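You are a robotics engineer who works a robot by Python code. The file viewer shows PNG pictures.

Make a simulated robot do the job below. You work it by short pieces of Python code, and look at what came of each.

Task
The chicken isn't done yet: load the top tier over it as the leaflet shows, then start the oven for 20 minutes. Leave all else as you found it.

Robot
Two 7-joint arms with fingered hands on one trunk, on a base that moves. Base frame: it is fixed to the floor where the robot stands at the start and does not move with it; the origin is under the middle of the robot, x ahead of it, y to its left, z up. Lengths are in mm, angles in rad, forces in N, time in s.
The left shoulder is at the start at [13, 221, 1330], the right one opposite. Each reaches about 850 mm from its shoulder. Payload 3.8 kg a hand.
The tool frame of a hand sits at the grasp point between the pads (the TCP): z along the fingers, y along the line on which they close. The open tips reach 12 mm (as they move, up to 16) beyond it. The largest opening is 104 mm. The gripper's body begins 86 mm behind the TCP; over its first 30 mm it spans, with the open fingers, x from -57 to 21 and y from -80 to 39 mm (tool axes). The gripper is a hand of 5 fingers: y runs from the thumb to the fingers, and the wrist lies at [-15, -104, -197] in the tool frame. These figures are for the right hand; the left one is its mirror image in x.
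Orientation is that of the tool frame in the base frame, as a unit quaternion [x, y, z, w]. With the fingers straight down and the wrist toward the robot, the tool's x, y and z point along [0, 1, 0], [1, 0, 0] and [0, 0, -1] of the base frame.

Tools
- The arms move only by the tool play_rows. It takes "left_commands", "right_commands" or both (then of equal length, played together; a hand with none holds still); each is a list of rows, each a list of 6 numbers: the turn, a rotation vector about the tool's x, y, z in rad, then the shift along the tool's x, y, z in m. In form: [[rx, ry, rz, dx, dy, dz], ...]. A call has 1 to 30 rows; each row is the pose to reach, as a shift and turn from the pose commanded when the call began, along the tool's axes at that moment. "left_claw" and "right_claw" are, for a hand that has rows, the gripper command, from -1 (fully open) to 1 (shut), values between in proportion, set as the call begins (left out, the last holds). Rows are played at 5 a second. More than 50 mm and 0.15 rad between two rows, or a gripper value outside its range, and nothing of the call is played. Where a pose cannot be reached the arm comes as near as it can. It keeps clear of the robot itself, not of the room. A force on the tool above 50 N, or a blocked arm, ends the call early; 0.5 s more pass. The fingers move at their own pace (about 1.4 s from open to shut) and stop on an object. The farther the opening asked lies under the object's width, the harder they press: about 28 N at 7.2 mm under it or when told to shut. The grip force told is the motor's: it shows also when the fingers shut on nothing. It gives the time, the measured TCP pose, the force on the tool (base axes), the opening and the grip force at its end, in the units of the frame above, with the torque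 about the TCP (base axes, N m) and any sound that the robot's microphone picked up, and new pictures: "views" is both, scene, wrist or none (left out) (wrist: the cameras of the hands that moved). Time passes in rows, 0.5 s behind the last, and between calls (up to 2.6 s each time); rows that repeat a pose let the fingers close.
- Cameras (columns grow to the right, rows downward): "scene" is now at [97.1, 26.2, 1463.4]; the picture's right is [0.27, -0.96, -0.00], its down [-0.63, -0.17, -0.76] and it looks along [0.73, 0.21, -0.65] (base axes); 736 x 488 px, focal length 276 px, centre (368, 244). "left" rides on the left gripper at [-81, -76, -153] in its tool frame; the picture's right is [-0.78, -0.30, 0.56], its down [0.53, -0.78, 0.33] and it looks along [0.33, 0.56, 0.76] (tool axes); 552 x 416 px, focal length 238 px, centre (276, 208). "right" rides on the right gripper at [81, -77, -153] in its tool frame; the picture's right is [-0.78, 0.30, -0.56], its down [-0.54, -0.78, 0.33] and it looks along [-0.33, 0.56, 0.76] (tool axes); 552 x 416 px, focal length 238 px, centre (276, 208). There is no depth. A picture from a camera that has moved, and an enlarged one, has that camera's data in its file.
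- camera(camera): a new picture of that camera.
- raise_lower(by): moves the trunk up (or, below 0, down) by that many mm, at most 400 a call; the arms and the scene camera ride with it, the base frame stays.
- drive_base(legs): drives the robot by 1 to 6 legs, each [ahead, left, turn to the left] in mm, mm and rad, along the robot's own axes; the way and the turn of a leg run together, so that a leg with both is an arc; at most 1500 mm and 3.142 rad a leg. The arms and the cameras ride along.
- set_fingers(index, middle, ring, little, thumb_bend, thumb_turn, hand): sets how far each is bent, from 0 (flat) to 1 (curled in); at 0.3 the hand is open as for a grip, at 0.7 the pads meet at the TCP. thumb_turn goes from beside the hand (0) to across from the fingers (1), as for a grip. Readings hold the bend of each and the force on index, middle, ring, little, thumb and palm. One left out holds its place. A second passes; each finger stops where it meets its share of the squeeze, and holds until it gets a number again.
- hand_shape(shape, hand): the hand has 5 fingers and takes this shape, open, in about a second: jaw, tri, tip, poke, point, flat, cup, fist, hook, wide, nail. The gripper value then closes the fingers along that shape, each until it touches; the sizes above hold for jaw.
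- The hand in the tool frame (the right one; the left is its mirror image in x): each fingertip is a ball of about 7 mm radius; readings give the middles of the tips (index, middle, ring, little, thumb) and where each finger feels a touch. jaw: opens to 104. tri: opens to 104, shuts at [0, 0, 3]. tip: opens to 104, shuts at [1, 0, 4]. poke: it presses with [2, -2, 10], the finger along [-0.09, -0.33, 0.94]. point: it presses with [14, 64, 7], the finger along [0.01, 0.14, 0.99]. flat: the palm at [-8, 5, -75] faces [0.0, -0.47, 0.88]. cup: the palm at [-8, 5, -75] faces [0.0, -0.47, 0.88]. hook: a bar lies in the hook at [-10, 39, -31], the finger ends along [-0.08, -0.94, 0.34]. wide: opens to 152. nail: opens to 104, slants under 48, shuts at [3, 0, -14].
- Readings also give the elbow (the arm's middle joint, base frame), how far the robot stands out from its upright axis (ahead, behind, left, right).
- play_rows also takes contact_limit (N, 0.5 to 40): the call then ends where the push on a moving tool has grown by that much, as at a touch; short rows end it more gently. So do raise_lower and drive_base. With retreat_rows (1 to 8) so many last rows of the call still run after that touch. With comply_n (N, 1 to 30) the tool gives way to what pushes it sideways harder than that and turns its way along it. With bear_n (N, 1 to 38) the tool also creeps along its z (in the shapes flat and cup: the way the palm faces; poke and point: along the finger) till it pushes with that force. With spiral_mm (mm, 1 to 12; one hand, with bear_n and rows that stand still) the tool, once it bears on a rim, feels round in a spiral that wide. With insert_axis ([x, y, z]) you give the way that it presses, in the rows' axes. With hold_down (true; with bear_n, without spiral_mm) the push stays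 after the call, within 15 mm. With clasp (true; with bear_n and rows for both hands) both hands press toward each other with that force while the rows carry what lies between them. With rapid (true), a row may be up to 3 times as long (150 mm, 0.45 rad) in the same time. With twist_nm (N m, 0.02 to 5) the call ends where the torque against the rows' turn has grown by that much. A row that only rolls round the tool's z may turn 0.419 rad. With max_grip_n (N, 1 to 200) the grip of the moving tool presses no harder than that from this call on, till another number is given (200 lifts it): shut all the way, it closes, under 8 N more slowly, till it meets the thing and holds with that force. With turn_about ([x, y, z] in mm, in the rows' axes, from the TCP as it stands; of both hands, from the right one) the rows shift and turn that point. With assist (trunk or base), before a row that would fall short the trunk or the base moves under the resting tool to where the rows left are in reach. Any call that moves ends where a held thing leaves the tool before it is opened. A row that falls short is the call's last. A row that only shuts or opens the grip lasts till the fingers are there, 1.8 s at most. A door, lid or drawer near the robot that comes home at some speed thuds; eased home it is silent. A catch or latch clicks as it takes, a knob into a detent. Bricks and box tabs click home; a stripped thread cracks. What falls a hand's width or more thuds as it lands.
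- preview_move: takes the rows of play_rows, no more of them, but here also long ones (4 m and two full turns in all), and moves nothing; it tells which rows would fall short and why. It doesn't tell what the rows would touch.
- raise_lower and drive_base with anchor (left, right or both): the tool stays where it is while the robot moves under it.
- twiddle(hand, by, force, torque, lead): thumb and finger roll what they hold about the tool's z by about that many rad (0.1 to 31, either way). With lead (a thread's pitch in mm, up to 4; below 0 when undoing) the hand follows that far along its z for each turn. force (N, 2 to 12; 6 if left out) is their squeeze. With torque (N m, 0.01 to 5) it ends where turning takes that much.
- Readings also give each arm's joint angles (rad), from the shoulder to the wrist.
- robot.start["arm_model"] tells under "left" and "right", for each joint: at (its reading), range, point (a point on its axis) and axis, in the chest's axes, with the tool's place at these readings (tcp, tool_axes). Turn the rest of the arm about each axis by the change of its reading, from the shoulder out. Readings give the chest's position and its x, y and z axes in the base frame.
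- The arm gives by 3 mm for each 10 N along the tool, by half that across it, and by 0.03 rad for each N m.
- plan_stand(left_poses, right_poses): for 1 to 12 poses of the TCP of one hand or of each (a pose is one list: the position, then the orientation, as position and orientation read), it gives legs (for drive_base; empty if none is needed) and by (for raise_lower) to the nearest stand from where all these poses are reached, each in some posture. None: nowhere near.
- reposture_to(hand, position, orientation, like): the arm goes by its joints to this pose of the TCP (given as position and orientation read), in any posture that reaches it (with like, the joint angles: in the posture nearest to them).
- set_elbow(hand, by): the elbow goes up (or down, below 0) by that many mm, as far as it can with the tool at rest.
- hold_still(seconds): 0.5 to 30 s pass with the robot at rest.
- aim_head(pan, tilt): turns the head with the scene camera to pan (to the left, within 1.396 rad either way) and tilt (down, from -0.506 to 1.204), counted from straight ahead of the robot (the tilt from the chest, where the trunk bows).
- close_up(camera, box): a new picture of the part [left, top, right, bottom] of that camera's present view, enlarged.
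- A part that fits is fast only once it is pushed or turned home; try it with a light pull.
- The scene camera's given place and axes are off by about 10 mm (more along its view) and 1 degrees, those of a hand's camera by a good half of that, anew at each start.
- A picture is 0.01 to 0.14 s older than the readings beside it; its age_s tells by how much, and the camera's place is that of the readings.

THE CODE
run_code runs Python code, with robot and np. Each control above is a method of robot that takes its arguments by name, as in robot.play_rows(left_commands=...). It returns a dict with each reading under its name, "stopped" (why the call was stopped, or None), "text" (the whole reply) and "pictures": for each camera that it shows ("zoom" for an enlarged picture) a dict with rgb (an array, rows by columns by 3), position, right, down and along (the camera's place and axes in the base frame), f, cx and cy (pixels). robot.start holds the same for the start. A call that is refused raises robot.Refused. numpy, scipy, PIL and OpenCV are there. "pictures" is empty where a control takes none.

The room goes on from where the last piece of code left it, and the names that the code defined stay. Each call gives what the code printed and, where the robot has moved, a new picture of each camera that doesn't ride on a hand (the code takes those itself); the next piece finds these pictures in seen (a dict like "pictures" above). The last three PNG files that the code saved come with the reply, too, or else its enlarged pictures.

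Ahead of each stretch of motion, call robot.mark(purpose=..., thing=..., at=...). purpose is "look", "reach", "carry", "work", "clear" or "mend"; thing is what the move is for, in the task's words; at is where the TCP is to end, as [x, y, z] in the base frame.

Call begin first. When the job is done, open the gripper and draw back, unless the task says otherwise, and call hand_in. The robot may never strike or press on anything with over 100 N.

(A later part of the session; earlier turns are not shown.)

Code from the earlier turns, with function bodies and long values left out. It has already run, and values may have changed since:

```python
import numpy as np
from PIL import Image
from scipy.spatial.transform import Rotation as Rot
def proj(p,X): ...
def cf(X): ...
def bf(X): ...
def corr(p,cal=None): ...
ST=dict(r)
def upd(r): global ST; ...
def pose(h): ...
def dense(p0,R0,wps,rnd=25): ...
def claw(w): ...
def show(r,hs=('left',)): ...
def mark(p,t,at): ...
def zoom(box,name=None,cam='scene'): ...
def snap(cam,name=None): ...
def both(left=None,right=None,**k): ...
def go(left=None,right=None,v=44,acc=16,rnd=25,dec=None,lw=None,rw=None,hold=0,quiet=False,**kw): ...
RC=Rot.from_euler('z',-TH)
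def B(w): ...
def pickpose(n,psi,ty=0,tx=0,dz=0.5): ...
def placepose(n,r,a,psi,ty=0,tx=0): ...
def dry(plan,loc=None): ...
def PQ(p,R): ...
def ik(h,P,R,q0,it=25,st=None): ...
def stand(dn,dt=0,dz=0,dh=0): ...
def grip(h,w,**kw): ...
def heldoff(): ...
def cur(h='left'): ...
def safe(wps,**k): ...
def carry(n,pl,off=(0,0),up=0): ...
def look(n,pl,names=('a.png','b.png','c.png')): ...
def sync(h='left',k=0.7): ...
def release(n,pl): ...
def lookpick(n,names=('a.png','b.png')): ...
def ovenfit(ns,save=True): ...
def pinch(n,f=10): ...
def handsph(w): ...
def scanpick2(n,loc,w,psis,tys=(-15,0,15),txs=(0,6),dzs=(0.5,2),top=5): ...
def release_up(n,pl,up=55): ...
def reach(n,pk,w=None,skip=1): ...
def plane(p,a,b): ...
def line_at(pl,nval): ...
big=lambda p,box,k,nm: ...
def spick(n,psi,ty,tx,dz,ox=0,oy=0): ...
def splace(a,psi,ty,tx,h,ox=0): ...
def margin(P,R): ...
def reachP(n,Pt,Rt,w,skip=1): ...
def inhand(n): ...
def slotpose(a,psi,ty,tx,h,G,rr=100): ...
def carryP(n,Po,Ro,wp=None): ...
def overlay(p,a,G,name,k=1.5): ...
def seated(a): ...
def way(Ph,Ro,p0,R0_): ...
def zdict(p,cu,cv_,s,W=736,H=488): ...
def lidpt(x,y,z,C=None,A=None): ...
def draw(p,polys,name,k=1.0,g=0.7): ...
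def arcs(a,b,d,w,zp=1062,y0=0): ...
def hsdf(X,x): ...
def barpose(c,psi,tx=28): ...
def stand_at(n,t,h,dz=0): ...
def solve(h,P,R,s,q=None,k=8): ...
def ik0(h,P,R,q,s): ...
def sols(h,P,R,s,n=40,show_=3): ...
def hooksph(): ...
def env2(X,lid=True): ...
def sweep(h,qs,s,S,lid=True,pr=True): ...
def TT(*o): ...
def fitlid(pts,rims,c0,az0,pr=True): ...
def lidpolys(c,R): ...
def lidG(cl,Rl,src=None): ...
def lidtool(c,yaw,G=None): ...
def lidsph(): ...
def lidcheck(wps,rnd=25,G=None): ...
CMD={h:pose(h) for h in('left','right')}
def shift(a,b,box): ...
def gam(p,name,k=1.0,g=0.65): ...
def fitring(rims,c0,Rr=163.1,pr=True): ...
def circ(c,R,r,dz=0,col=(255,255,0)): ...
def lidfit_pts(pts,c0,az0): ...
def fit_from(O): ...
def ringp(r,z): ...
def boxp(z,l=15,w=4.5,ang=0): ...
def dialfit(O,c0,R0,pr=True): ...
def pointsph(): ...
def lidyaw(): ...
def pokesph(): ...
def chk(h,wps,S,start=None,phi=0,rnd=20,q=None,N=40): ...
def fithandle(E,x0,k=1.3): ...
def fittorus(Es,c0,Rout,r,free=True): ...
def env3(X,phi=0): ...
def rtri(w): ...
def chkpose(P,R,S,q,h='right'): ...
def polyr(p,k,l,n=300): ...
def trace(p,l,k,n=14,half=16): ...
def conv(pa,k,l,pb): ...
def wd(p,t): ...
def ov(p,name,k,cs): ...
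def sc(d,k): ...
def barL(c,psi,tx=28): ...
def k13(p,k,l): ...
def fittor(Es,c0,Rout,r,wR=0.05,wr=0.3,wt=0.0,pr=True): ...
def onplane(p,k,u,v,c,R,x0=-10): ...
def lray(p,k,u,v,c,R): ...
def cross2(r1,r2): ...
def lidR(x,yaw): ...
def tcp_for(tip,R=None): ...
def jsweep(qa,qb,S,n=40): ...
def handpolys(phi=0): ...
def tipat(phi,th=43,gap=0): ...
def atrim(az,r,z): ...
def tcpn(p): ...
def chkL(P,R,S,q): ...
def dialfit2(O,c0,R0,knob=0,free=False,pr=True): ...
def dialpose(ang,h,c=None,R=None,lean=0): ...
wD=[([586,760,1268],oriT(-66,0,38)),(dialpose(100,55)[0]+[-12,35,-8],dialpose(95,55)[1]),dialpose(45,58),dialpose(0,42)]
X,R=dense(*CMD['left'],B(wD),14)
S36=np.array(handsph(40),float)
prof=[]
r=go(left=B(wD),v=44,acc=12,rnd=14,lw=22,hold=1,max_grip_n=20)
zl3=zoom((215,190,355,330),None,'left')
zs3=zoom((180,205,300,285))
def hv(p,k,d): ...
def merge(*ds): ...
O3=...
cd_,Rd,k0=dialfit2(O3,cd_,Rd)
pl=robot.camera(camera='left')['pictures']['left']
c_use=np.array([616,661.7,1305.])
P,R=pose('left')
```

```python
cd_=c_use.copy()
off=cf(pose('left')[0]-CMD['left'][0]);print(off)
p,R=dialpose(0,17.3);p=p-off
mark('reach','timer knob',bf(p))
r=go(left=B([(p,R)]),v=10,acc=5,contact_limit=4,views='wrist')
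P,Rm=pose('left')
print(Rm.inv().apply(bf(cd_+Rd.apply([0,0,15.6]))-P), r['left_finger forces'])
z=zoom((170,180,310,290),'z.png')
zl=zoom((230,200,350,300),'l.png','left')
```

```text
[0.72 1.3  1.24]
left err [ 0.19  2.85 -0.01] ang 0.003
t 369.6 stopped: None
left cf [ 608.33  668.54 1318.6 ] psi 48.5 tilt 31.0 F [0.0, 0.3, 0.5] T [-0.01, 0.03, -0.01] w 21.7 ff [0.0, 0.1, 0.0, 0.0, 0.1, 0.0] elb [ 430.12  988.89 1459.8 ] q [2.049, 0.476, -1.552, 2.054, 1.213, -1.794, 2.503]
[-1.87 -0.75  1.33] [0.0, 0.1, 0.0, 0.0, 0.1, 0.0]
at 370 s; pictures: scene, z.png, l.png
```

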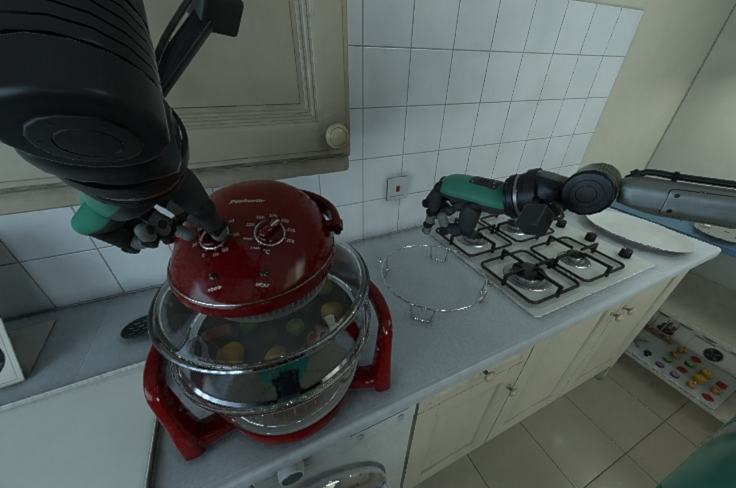

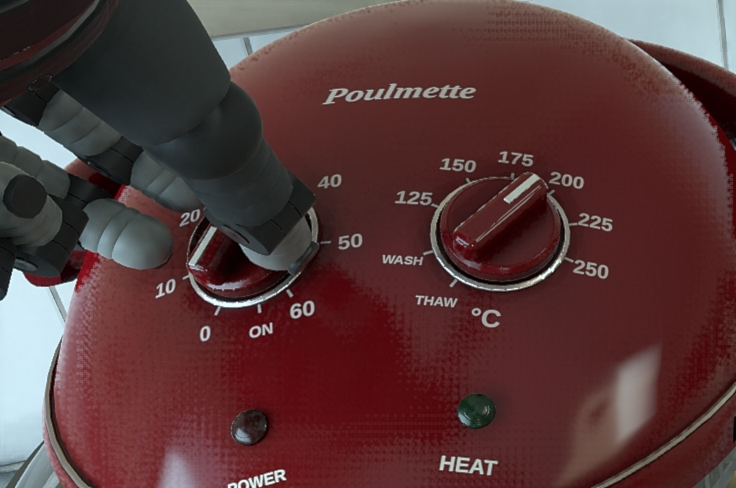

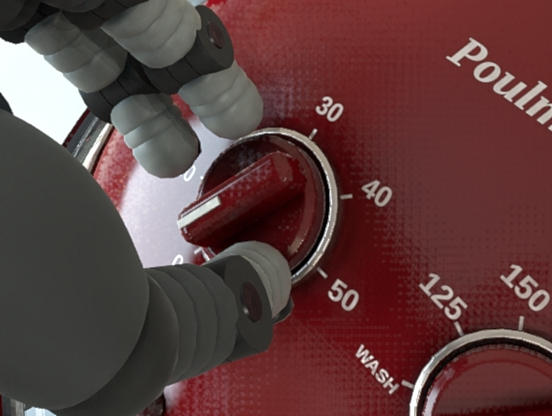

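```python
from PIL import ImageDraw
P,Rm=pose('left');tips=np.array(ST['left_fingertips'])
def ov(p,name,k=2):
    q=corr(p);im=Image.fromarray(p['rgb']).resize((p['rgb'].shape[1]*k,p['rgb'].shape[0]*k),Image.LANCZOS);d=ImageDraw.Draw(im)
    for i in (0,1,4):
        X=P+Rm.apply(tips[i]);u=proj(q,X)*k;rr=7*q['f']/np.linalg.norm(X-q['position'])*k
        d.ellipse([u[0]-rr,u[1]-rr,u[0]+rr,u[1]+rr],outline='cyan')
    pts=[tuple(proj(q,bf(cd_+Rd.apply([a,b,15.6])))*k) for a,b in((14,4),(14,-4),(-14,-4),(-14,4),(14,4))]
    d.line(pts,fill='yellow')
    pts=[tuple(proj(q,bf(cd_+Rd.apply([17*np.cos(a),17*np.sin(a),0.5])))*k) for a in np.linspace(0,6.29,40)]
    d.line(pts,fill='lime')
    im.save(name)
ov(z,'z.png');ov(zl,'l.png');print(tips)
```

```text
[[ -8.6  17.9   4. ]
 [  8.8  18.    3.8]
 [ 26.2  -6.7 -55.5]
 [ 36.3  -8.7 -62. ]
 [ -0.1 -18.7   2.5]]
at 370 s; pictures: z.png, l.png
```

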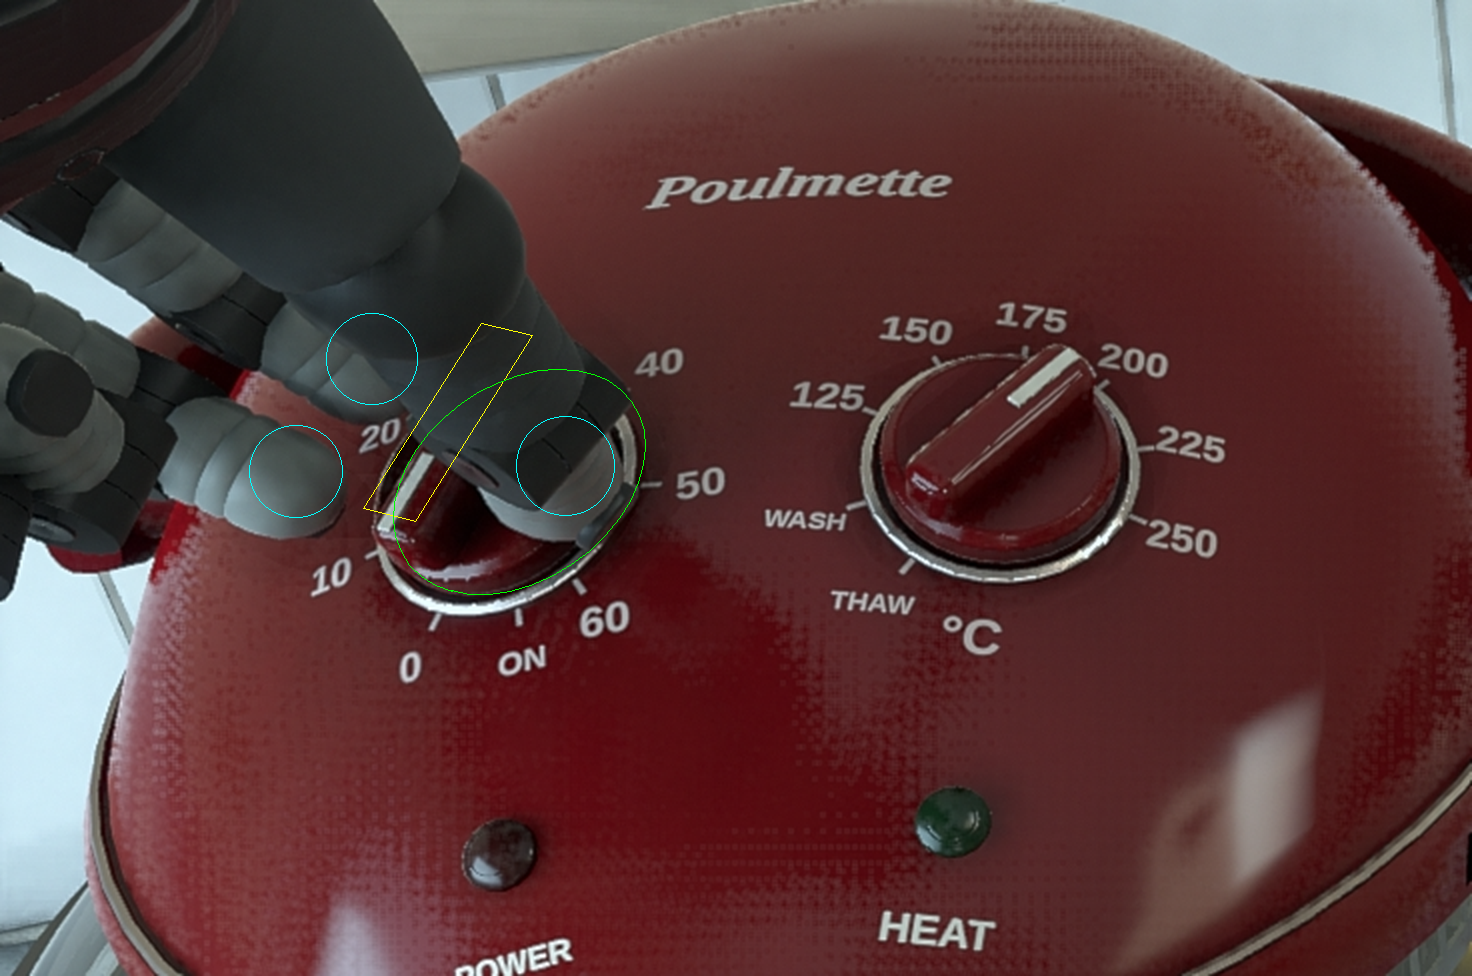

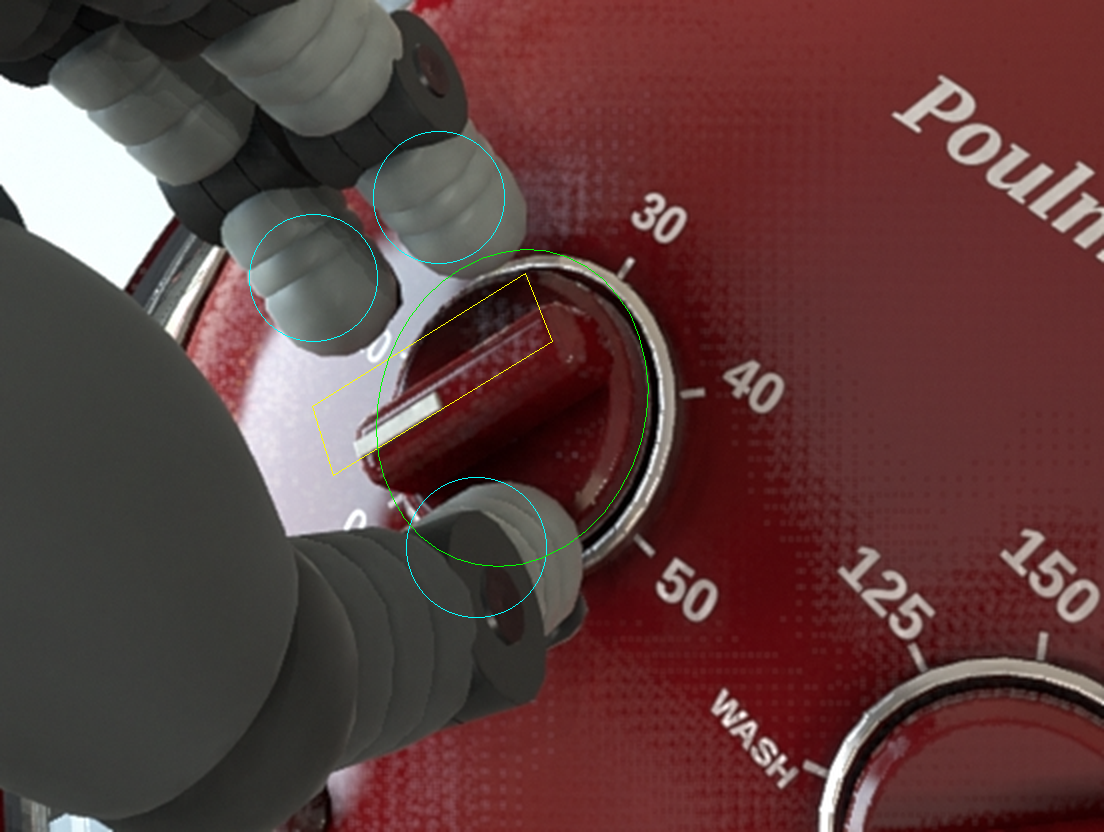

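```python
p,R=dialpose(0,17.3)
d=p-cf(pose('left')[0]);print(d)
tgt=cf(CMD['left'][0])+d
mark('reach','timer knob',bf(p))
r=go(left=B([(tgt,R)]),v=3,acc=3,lw=0,max_grip_n=14,hold=5,views='wrist')
P,Rm=pose('left')
print(Rm.inv().apply(bf(cd_+Rd.apply([0,0,15.6]))-P), r['left_finger forces'], r['left_fingertips'], Rm.inv().apply(r['left_ft_force']))
print(r['text'])
z=zoom((170,180,310,290),'z.png')
zl=zoom((230,200,350,300),'l.png','left')
```

```text
[ 0.52 -1.55  1.24]
left err [-0.09  0.26  2.35] ang 0.006
t 371.4 stopped: None
left cf [ 608.57  664.4  1322.2 ] psi 48.5 tilt 31.1 F [-1.3, -1.4, 1.0] T [-0.03, -0.03, 0.03] w 7.9 ff [6.8, 4.0, 0.0, 0.0, 11.1, 0.0] elb [ 428.16  983.63 1456.4 ] q [2.049, 0.466, -1.548, 2.046, 1.215, -1.798, 2.503]
  > left_mean force: [-0.6, -0.11, 0.79]
  > left_touch: [[-8.3, 6.9, 4.9], [9.3, 6.4, 4.4], -, -, [0.1, -1.9, 4.4]]
  > right_mean force: [-0.03, -0.11, -0.08]
[2.56 2.02 3.03] [6.8, 4.0, 0.0, 0.0, 11.1, 0.0] [[-8.1, 11.5, 3.8], [8.9, 12.2, 3.5], [25.3, -6.8, -59.9], [35.6, -8.1, -66.4], [-0.1, -6.8, 2.4]] [-0.06 -1.77 -1.23]
time_s: 371.4
left_position: [395.6, 809.5, 1322.2]
left_orientation: [0.215, 0.939, -0.036, 0.266]
left_ft_force: [-1.3, -1.4, 1.0]
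left_mean force: [-0.6, -0.11, 0.79]
left_wrist_torque: [-0.03, -0.03, 0.03]
left_grip_width: 7.9
left_gripper_force: 14.2
left_shape: tri
left_bend: [0.67, 0.67, 0.98, 0.99, 0.69, 1.0]
left_finger forces: [6.8, 4.0, 0.0, 0.0, 11.1, 0.0]
left_fingertips: [[-8.1, 11.5, 3.8], [8.9, 12.2, 3.5], [25.3, -6.8, -59.9], [35.6, -8.1, -66.4], [-0.1, -6.8, 2.4]]
left_touch: [[-8.3, 6.9, 4.9], [9.3, 6.4, 4.4], -, -, [0.1, -1.9, 4.4]]
left_joint angles: [2.049, 0.466, -1.548, 2.046, 1.215, -1.798, 2.503]
left_elbow: [132.2, 1064.6, 1456.4]
right_position: [505.5, 508.7, 1240.2]
right_orientation: [0.4, 0.88, 0.233, 0.106]
right_ft_force: [-0.6, -0.7, 0.6]
right_mean force: [-0.03, -0.11, -0.08]
right_wrist_torque: [-0.03, -0.01, 0.0]
right_grip_width: 0.0
right_gripper_force: 0.1
right_shape: poke
right_bend: [0.71, 0.93, 0.95, 0.96, 1.0, 1.0]
right_finger forces: [0.0, 0.0, 0.0, 0.0, 0.1, 0.0]
right_fingertips: [[3.3, -0.1, 3.3], [-9.4, -3.6, -46.4], [-25.4, -6.5, -55.0], [-37.0, -8.3, -62.1], [5.6, -3.2, -40.8]]
right_joint angles: [0.944, 1.836, -0.934, 2.196, 1.784, -0.333, -0.082]
right_elbow: [100.9, 190.1, 1382.0]
left joints allow a turn about the tool's z of: [1.745, -0.698]
trunk travel left (down, up): [-405.0, 52.0]
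robot x, y, heading: [-19.8, 680.5, 0.286]
stands out: [488.0, 378.0, 374.0, 578.0]
chest position: [-47.9, 672.4, 1334.1]
chest axes: [[0.9595, 0.2817, -0.0081], [-0.2817, 0.9595, 0.0004], [0.0079, 0.0019, 1.0]]
head pan, tilt: [-0.422, 0.55]
at 371 s; pictures: scene, z.png, l.png
```

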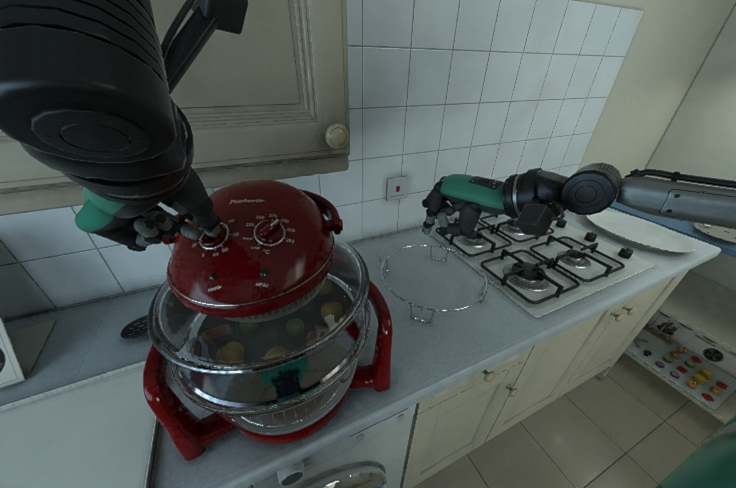

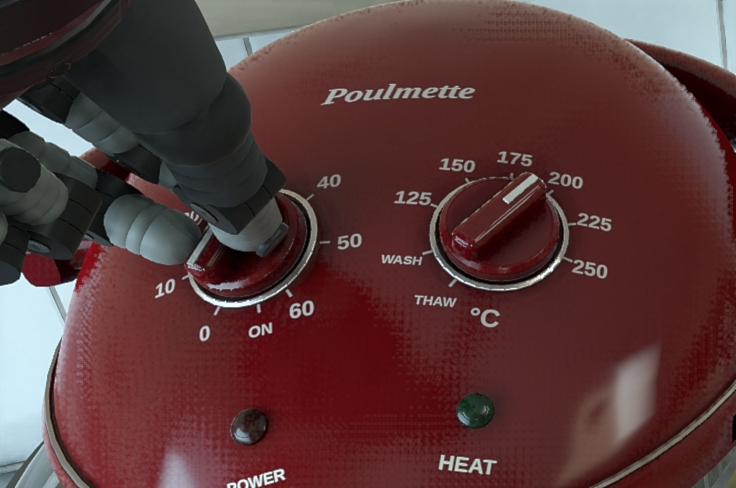

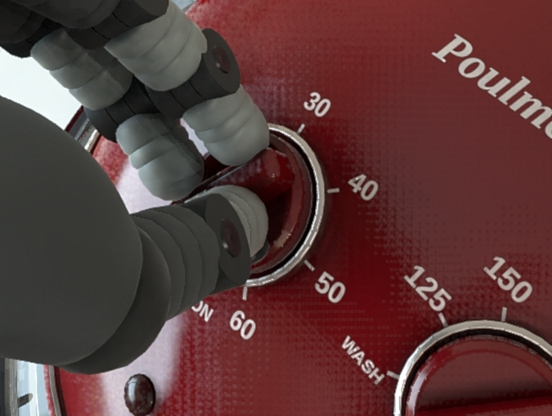

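```python
P,Rm=pose('left');Pc,Rc_=CMD['left']
a_tool=np.array([2.0,2.3,3.0])
c_meas=P+Rm.apply(a_tool)
e_now=P-Pc; e_mean=bf(np.array([0.3,1.3,1.2]))
ax=Rc_.apply([0,0,1])
N=18;s=np.linspace(0,1,N+1)[1:];s=3*s**2-2*s**3
rows=[];ANG=101
for u in s:
    Ra=Rot.from_rotvec([0,0,np.radians(ANG*u)]);Rn=Rc_*Ra
    b=min(1,u/0.3)
    pn=c_meas+ax*0.8*b-Rn.apply(a_tool)-((1-b)*e_now+b*e_mean)
    rows.append(list(Ra.as_rotvec())+list(Rc_.inv().apply(pn-Pc)/1000))
print(np.round(np.diff(np.array(rows)[:,2]).max(),3), np.round(np.array(rows)[[0,3,8,-1],3:]*1000,1))
print((dialpose(101,17)[1].inv()*Rn).magnitude())
pv=robot.preview_move(left_commands=rows);print(pv['text'][:300])
assert (dialpose(101,17)[1].inv()*Rn).magnitude()<0.05
mark('work','timer knob',pn)
r=upd(robot.play_rows(left_commands=rows,max_grip_n=20,contact_limit=9,views='wrist'))
CMD['left']=(pn,Rn) if r['stopped'] is None else pose('left')
show(r,['left'])
P2,R2=pose('left');print('turned',np.degrees((Rm.inv()*R2).as_rotvec()),'axis pt err',cf(P2+R2.apply(a_tool)-c_meas))
print(r['left_fingertips'],r.get('left_touch'),[l for l in r['text'].split('\n') if 'sound' in l])
z=zoom((170,180,310,290),'z.png')
zl=zoom((230,200,350,300),'l.png','left')
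```

```text
0.146 [[-0.  -0.1  0. ]
 [ 0.1 -0.8  0. ]
 [ 1.5 -1.7 -0. ]
 [ 3.7 -0.2 -0. ]]
1.415262216750919e-16
every row is in reach
left fingertips at the last pose, as now bent (base frame): [[398.0, 798.0, 1320.0], [408.0, 812.0, 1324.0], [373.0, 847.0, 1371.0], [376.0, 857.0, 1378.0], [390.0, 815.0, 1314.0]]
t 375.5 stopped: None
left cf [ 607.75  666.94 1320.1 ] psi -55.5 tilt 31.4 F [-0.1, 1.6, 4.6] T [-0.08, 0.02, 0.03] w 7.8 ff [4.2, 2.6, 0.0, 0.1, 6.4, 0.1] elb [ 344.53 1110.81 1422.8 ] q [2.122, 0.998, -1.789, 2.244, 1.211, -0.56, 0.653]
  > left_touch: [[-9.1, 6.0, 5.2], [8.9, 6.6, 5.1], -, -, [1.4, -2.2, 5.5]]
turned [ -0.54   0.18 100.71] axis pt err [ 1.59 -0.73  0.28]
[[-8.9, 11.2, 3.7], [8.9, 12.2, 3.5], [24.8, -6.4, -60.2], [36.6, -7.4, -66.4], [0.5, -5.8, 1.8]] [[-9.1, 6.0, 5.2], [8.9, 6.6, 5.1], None, None, [1.4, -2.2, 5.5]] []
at 376 s; pictures: scene, z.png, l.png
```

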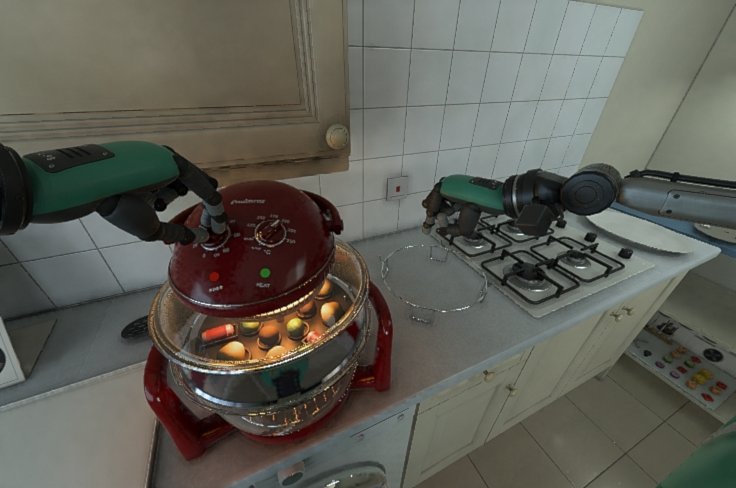

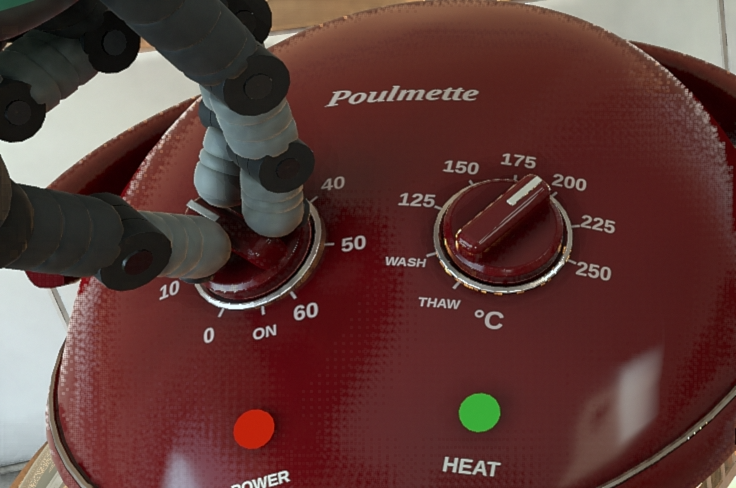

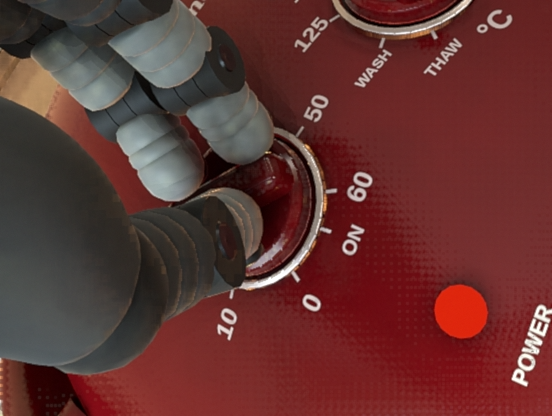

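```python
z=zoom((195,212,245,262),None)
print(z['rgb'].shape)
q=corr(z);k=2
im=Image.fromarray(z['rgb']).resize((z['rgb'].shape[1]*k,z['rgb'].shape[0]*k),Image.LANCZOS);im.save('z.png')
zl=zoom((250,215,320,275),None,'left');Image.fromarray(zl['rgb']).resize((zl['rgb'].shape[1]*k,zl['rgb'].shape[0]*k),Image.LANCZOS).save('l.png');print(zl['rgb'].shape)
```

```text
(488, 736, 3)
(416, 552, 3)
at 376 s; pictures: z.png, l.png
```

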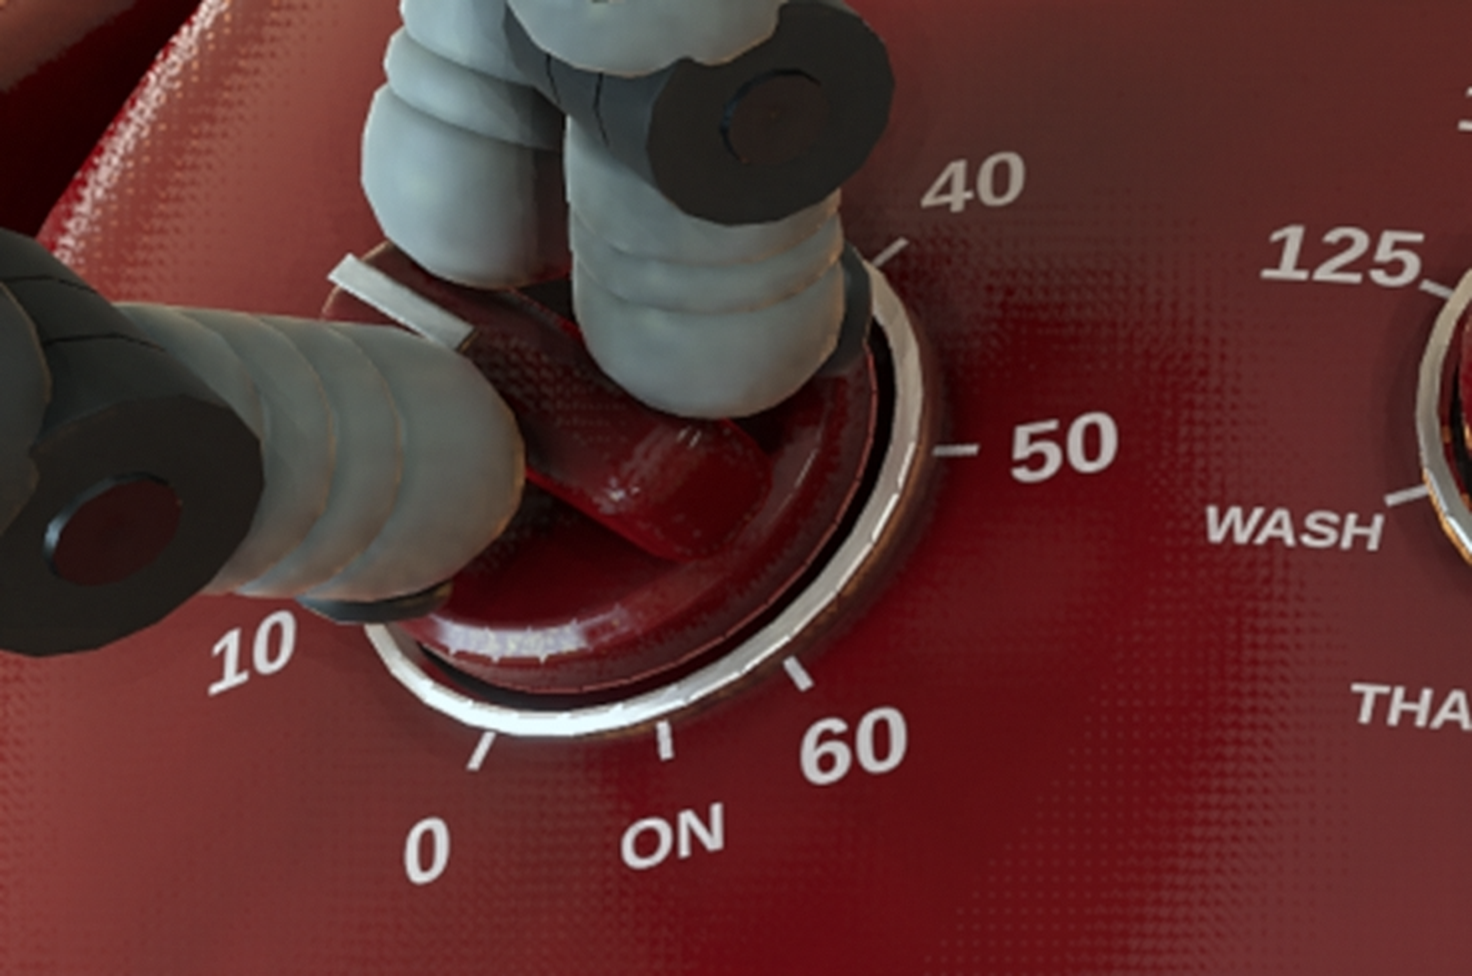

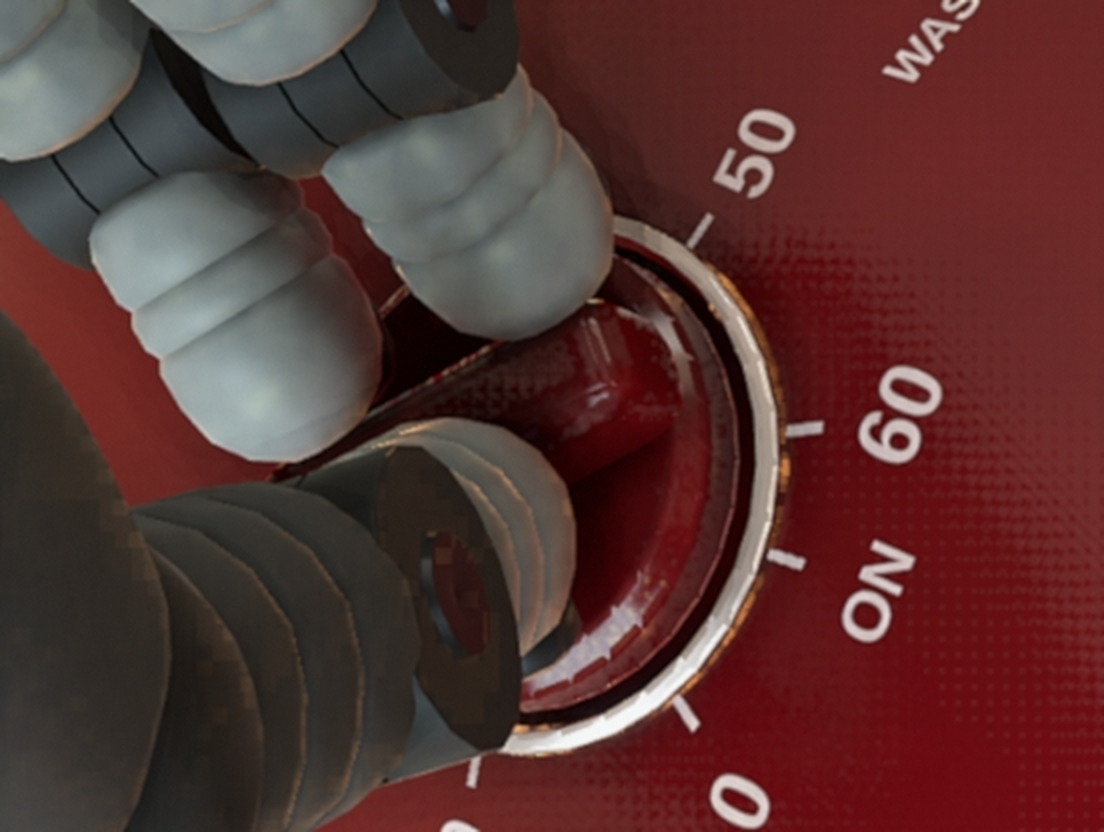

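```python
O=merge(hv(z,2,{'L0':(427,850),'L10':(253,652),'L40':(974,182),'L50':(1065,447),'L60':(854,745),'t0':(482,751),'t40':(890,253),'t50':(956,451),'t60':(798,674),'po':(341,266),'pi':(463,338)}),
        hv(zl,2,{'L50':(755,153),'L60':(900,414),'L0':(740,800),'t50':(701,230),'t60':(806,429),'t0':(687,714),'t10':(474,773)}))
c3,R3,kn=dialfit2(O,cd_,Rd,100)
# direction only
q=corr(z)
def onpl(u,v,h):
    d=q['along']+(u/2-q['cx'])/q['f']*np.array(q['right'])+(v/2-q['cy'])/q['f']*np.array(q['down'])
    o=cf(q['position']);d=cf(d);n=R3.apply([0,0,1]);t=((c3+n*h-o)@n)/(d@n);return R3.inv().apply(o+t*d-c3)
a=onpl(341,266,15.58);b=onpl(463,338,15.58);print(a,b,np.degrees(np.arctan2(-(a-b)[1],(a-b)[0])),np.degrees(np.arctan2(-a[1],a[0])))
a=onpl(527,475,5.5);b=onpl(660,555,5.5);print(a,b,np.degrees(np.arctan2(-(a-b)[1],(a-b)[0])))
```

```text
c [ 620.09  660.36 1302.32] knob deg 101.8 = 20.4 min axis [-0.41  0.31  0.86] zero dir [-0.63  0.59 -0.51] offs [-3.93  2.54  0.02 -0.45] rms 0.41
[  0.32 -15.05  15.58] [ 2.89 -4.54 15.58] 103.70456773631611 88.77104336745488
[ 6.64 -5.04  5.5 ] [9.44 6.39 5.5 ] 103.78606638341597
at 376 s; pictures: none, as the robot has not moved
```

```python
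Pc,Rc_=CMD['left'];a_t=np.array([2.0,2.5,3.0])
Ra=Rot.from_rotvec([0,0,np.radians(-3.0)]);Rn=Rc_*Ra;pn=Pc+Rc_.apply(a_t)-Rn.apply(a_t)
rows=[list(Ra.as_rotvec()*u)+list(Rc_.inv().apply(pn-Pc)/1000*u) for u in (0.5,1)]
mark('work','timer knob',pn)
r=upd(robot.play_rows(left_commands=rows));CMD['left']=(pn,Rn)
show(r,['left'])
P3,R3m=pose('left');print('turned',np.degrees((Rm.inv()*R3m).as_rotvec()))
z=zoom((195,212,245,262),None)
Image.fromarray(z['rgb']).resize((z['rgb'].shape[1]*2,z['rgb'].shape[0]*2),Image.LANCZOS).save('z.png')
```

```text
t 376.3 stopped: None
left cf [ 607.56  667.   1320.3 ] psi -52.8 tilt 31.1 F [0.8, 0.9, 4.2] T [-0.02, -0.02, 0.02] w 7.2 ff [4.1, 3.2, 0.0, 0.0, 6.2, 0.1] elb [ 343.2 1106.3 1421.2] q [2.115, 1.0, -1.78, 2.251, 1.173, -0.581, 0.724]
  > left_touch: [[-8.0, 5.4, 4.9], [9.5, 8.3, 5.0], -, -, [0.1, -2.4, 5.3]]
turned [-0.    0.14 98.39]
at 376 s; pictures: scene, z.png
```

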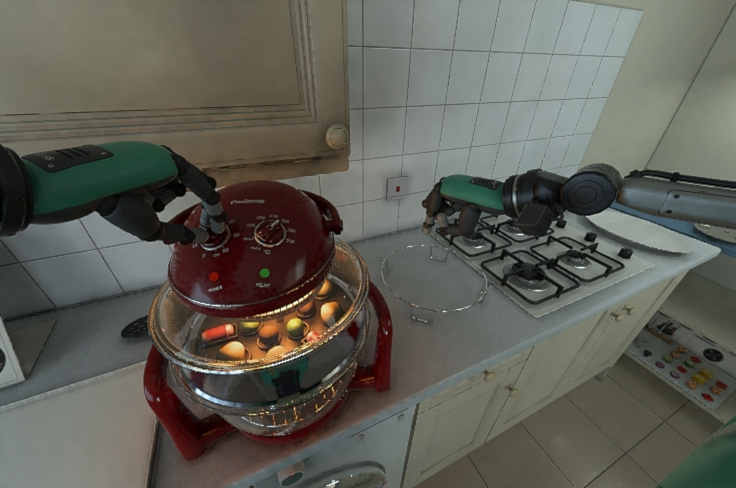

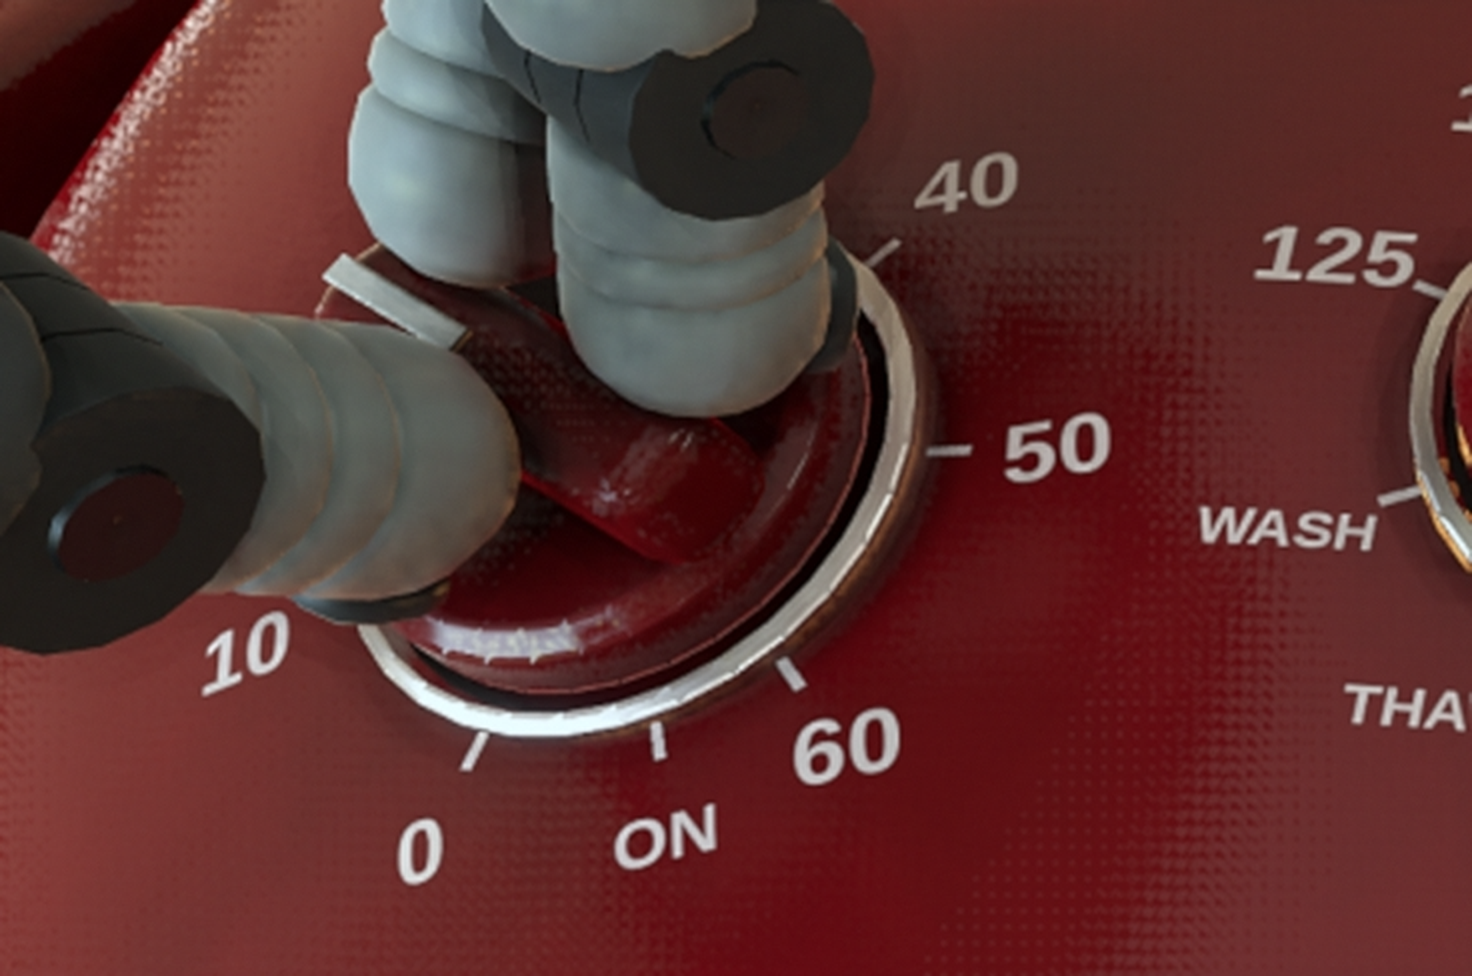

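```python
pts={'L0':(420,850),'L10':(246,653),'L40':(967,183),'L50':(1058,447),'L60':(847,746),'t0':(475,751),'t40':(884,254),'t50':(949,451),'t60':(791,674)}
for extra in ({},{'po':(335,266),'pi':(457,339)}):
    c4,R4,kn=dialfit2(hv(z,2,{**pts,**extra}),cd_,Rd,100)
import cv2
src=[];dst=[]
for k,(u,v) in pts.items():
    m=int(k[1:]);a=-np.radians(5*m);rr=25.38 if k[0]=='L' else 20.03
    src.append((u,v));dst.append((rr*np.cos(a),rr*np.sin(a)))
H,_=cv2.findHomography(np.array(src,float),np.array(dst,float))
tr=lambda u,v:cv2.perspectiveTransform(np.array([[[u,v]]],float),H)[0,0]
print([np.round(tr(*s)-d,2) for s,d in zip(src,dst)])
for a,b in (((346,254),(466,328)),((523,477),(650,556)),((335,266),(457,339))):
    d=tr(*a)-tr(*b);print(np.degrees(np.arctan2(-d[1],d[0])))
print('ON',np.degrees(np.arctan2(-tr(658,741)[1],tr(658,741)[0])))
```

```text
c [ 620.67  663.7  1300.42] knob deg 143.3 = 28.7 min axis [-0.4   0.3   0.87] zero dir [-0.64  0.59 -0.5 ] offs [-0.3   0.31] rms 0.46
c [ 621.01  664.1  1300.02] knob deg 103.0 = 20.6 min axis [-0.4   0.31  0.86] zero dir [-0.63  0.59 -0.5 ] offs [0.03 0.01] rms 0.43
[array([0.67, 0.26]), array([0.29, 0.06]), array([-0.37,  0.46]), array([0.39, 0.51]), array([0.21, 0.55]), array([-1. , -0.1]), array([ 0.25, -0.22]), array([ 0.19, -0.8 ]), array([-0.64, -0.73])]
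106.42928259190558
105.91286855235226
105.768082229364
ON -35.38740519862229
at 376 s; pictures: none, as the robot has not moved
```

```python
Pc,Rc_=CMD['left']
Ra=Rot.from_rotvec([0,0,np.radians(-5.0)]);Rn=Rc_*Ra;pn=Pc+Rc_.apply(a_t)-Rn.apply(a_t)
rows=[list(Ra.as_rotvec()*u)+list(Rc_.inv().apply(pn-Pc)/1000*u) for u in (0.4,0.8,1)]
mark('work','timer knob',pn)
r=upd(robot.play_rows(left_commands=rows));CMD['left']=(pn,Rn)
show(r,['left'])
P3,R3m=pose('left');print('turned',np.degrees((Rm.inv()*R3m).as_rotvec()))
z=zoom((195,212,245,262),None)
Image.fromarray(z['rgb']).resize((z['rgb'].shape[1]*2,z['rgb'].shape[0]*2),Image.LANCZOS).save('z.png')
```

```text
t 377.3 stopped: None
left cf [ 607.44  666.93 1320.6 ] psi -46.5 tilt 31.0 F [-0.9, 1.0, 3.7] T [0.01, -0.01, 0.01] w 5.3 ff [2.7, 2.2, 0.1, 0.1, 4.7, 0.0] elb [ 349.01 1105.83 1420.6 ] q [2.098, 0.991, -1.754, 2.276, 1.075, -0.649, 0.894]
  > left_touch: [[-9.0, 5.9, 4.8], [8.9, 8.5, 6.2], -, -, [-0.7, -2.1, 5.9]]
turned [ 0.05  0.16 92.96]
at 377 s; pictures: scene, z.png
```

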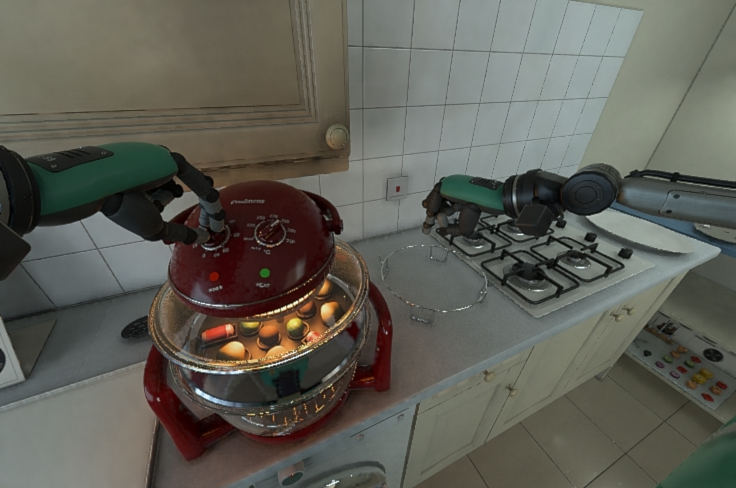

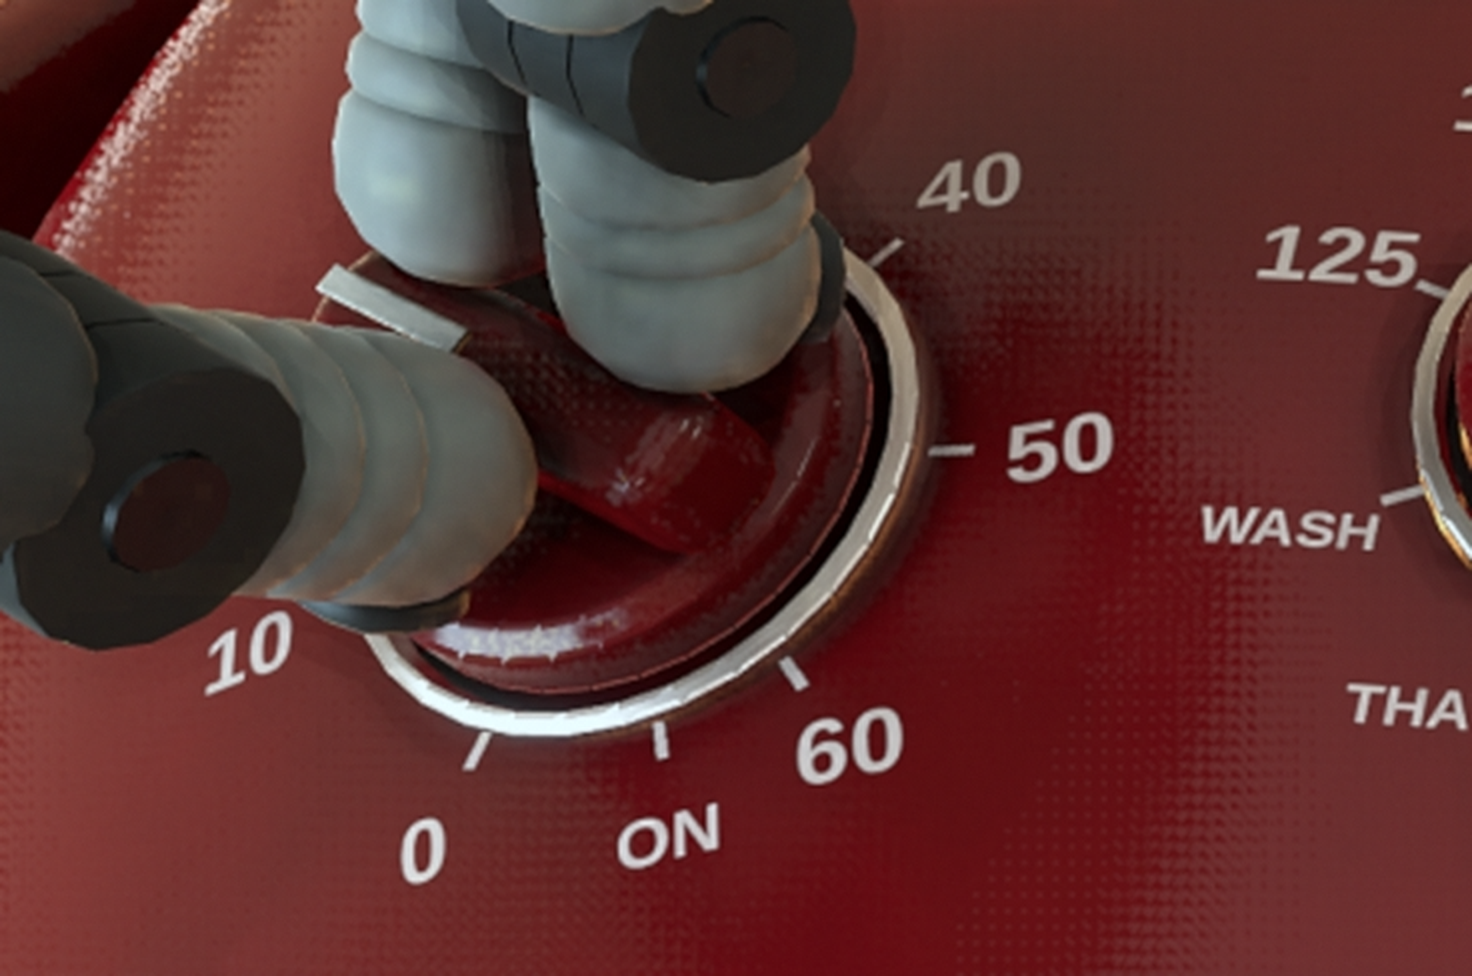

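```python
pts={'L0':(423,850),'L10':(249,653),'L40':(970,183),'L50':(1060,447),'L60':(850,746),'t0':(478,751),'t40':(886,254),'t50':(952,451),'t60':(794,674),'po':(327,276),'pi':(458,339)}
c4,R4,kn=dialfit2(hv(z,2,pts),cd_,Rd,100)
Pc,Rc_=CMD['left'];p0=cf(Pc);axd=Rd.apply([0,0,1])
W=[(p0+axd*45,Rc_),(np.array([540,760,1390.]),Rc_)]
c=both(B(W),None,v=36,acc=10,rnd=25,dec=None)
pv=robot.preview_move(**c);print(len(c['left_commands']),pv['text'][:300])
assert abs(kn-100)<3 and 'every row' in pv['text']
mark('clear','timer knob',bf(W[-1][0]))
rows=[[0]*6]*2+c['left_commands']
r=upd(robot.play_rows(left_commands=rows,left_claw=claw(34),max_grip_n=200));CMD['left']=(bf(W[-1][0]),Rc_)
show(r,['left'])
z=zoom((185,205,265,268),None)
Image.fromarray(z['rgb']).resize((z['rgb'].shape[1]*2,z['rgb'].shape[0]*2),Image.LANCZOS).save('z.png')
z2=zoom((130,230,400,440),None);Image.fromarray(z2['rgb']).resize((z2['rgb'].shape[1]*2,z2['rgb'].shape[0]*2),Image.LANCZOS).save('z2.png')
```

```text
c [ 620.63  663.92 1300.47] knob deg 99.3 = 19.9 min axis [-0.4   0.31  0.86] zero dir [-0.63  0.59 -0.5 ] offs [-0.07  0.34] rms 0.43
8 every row is in reach
left fingertips at the last pose, as now bent (base frame): [[309.0, 869.0, 1392.0], [319.0, 884.0, 1395.0], [281.0, 918.0, 1442.0], [282.0, 930.0, 1447.0], [300.0, 886.0, 1385.0]]
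t 380.7 stopped: None
left cf [ 539.91  758.91 1391.8 ] psi -46.2 tilt 31.0 F [1.3, -0.3, -0.2] T [0.01, 0.0, 0.01] w 34.3 ff [0.0, 0.1, 0.0, 0.1, 0.0, 0.0] elb [ 251.83 1158.08 1387.7 ] q [2.297, 1.374, -1.627, 2.396, 1.658, -0.799, 0.44]
at 381 s; pictures: scene, z.png, z2.png
```

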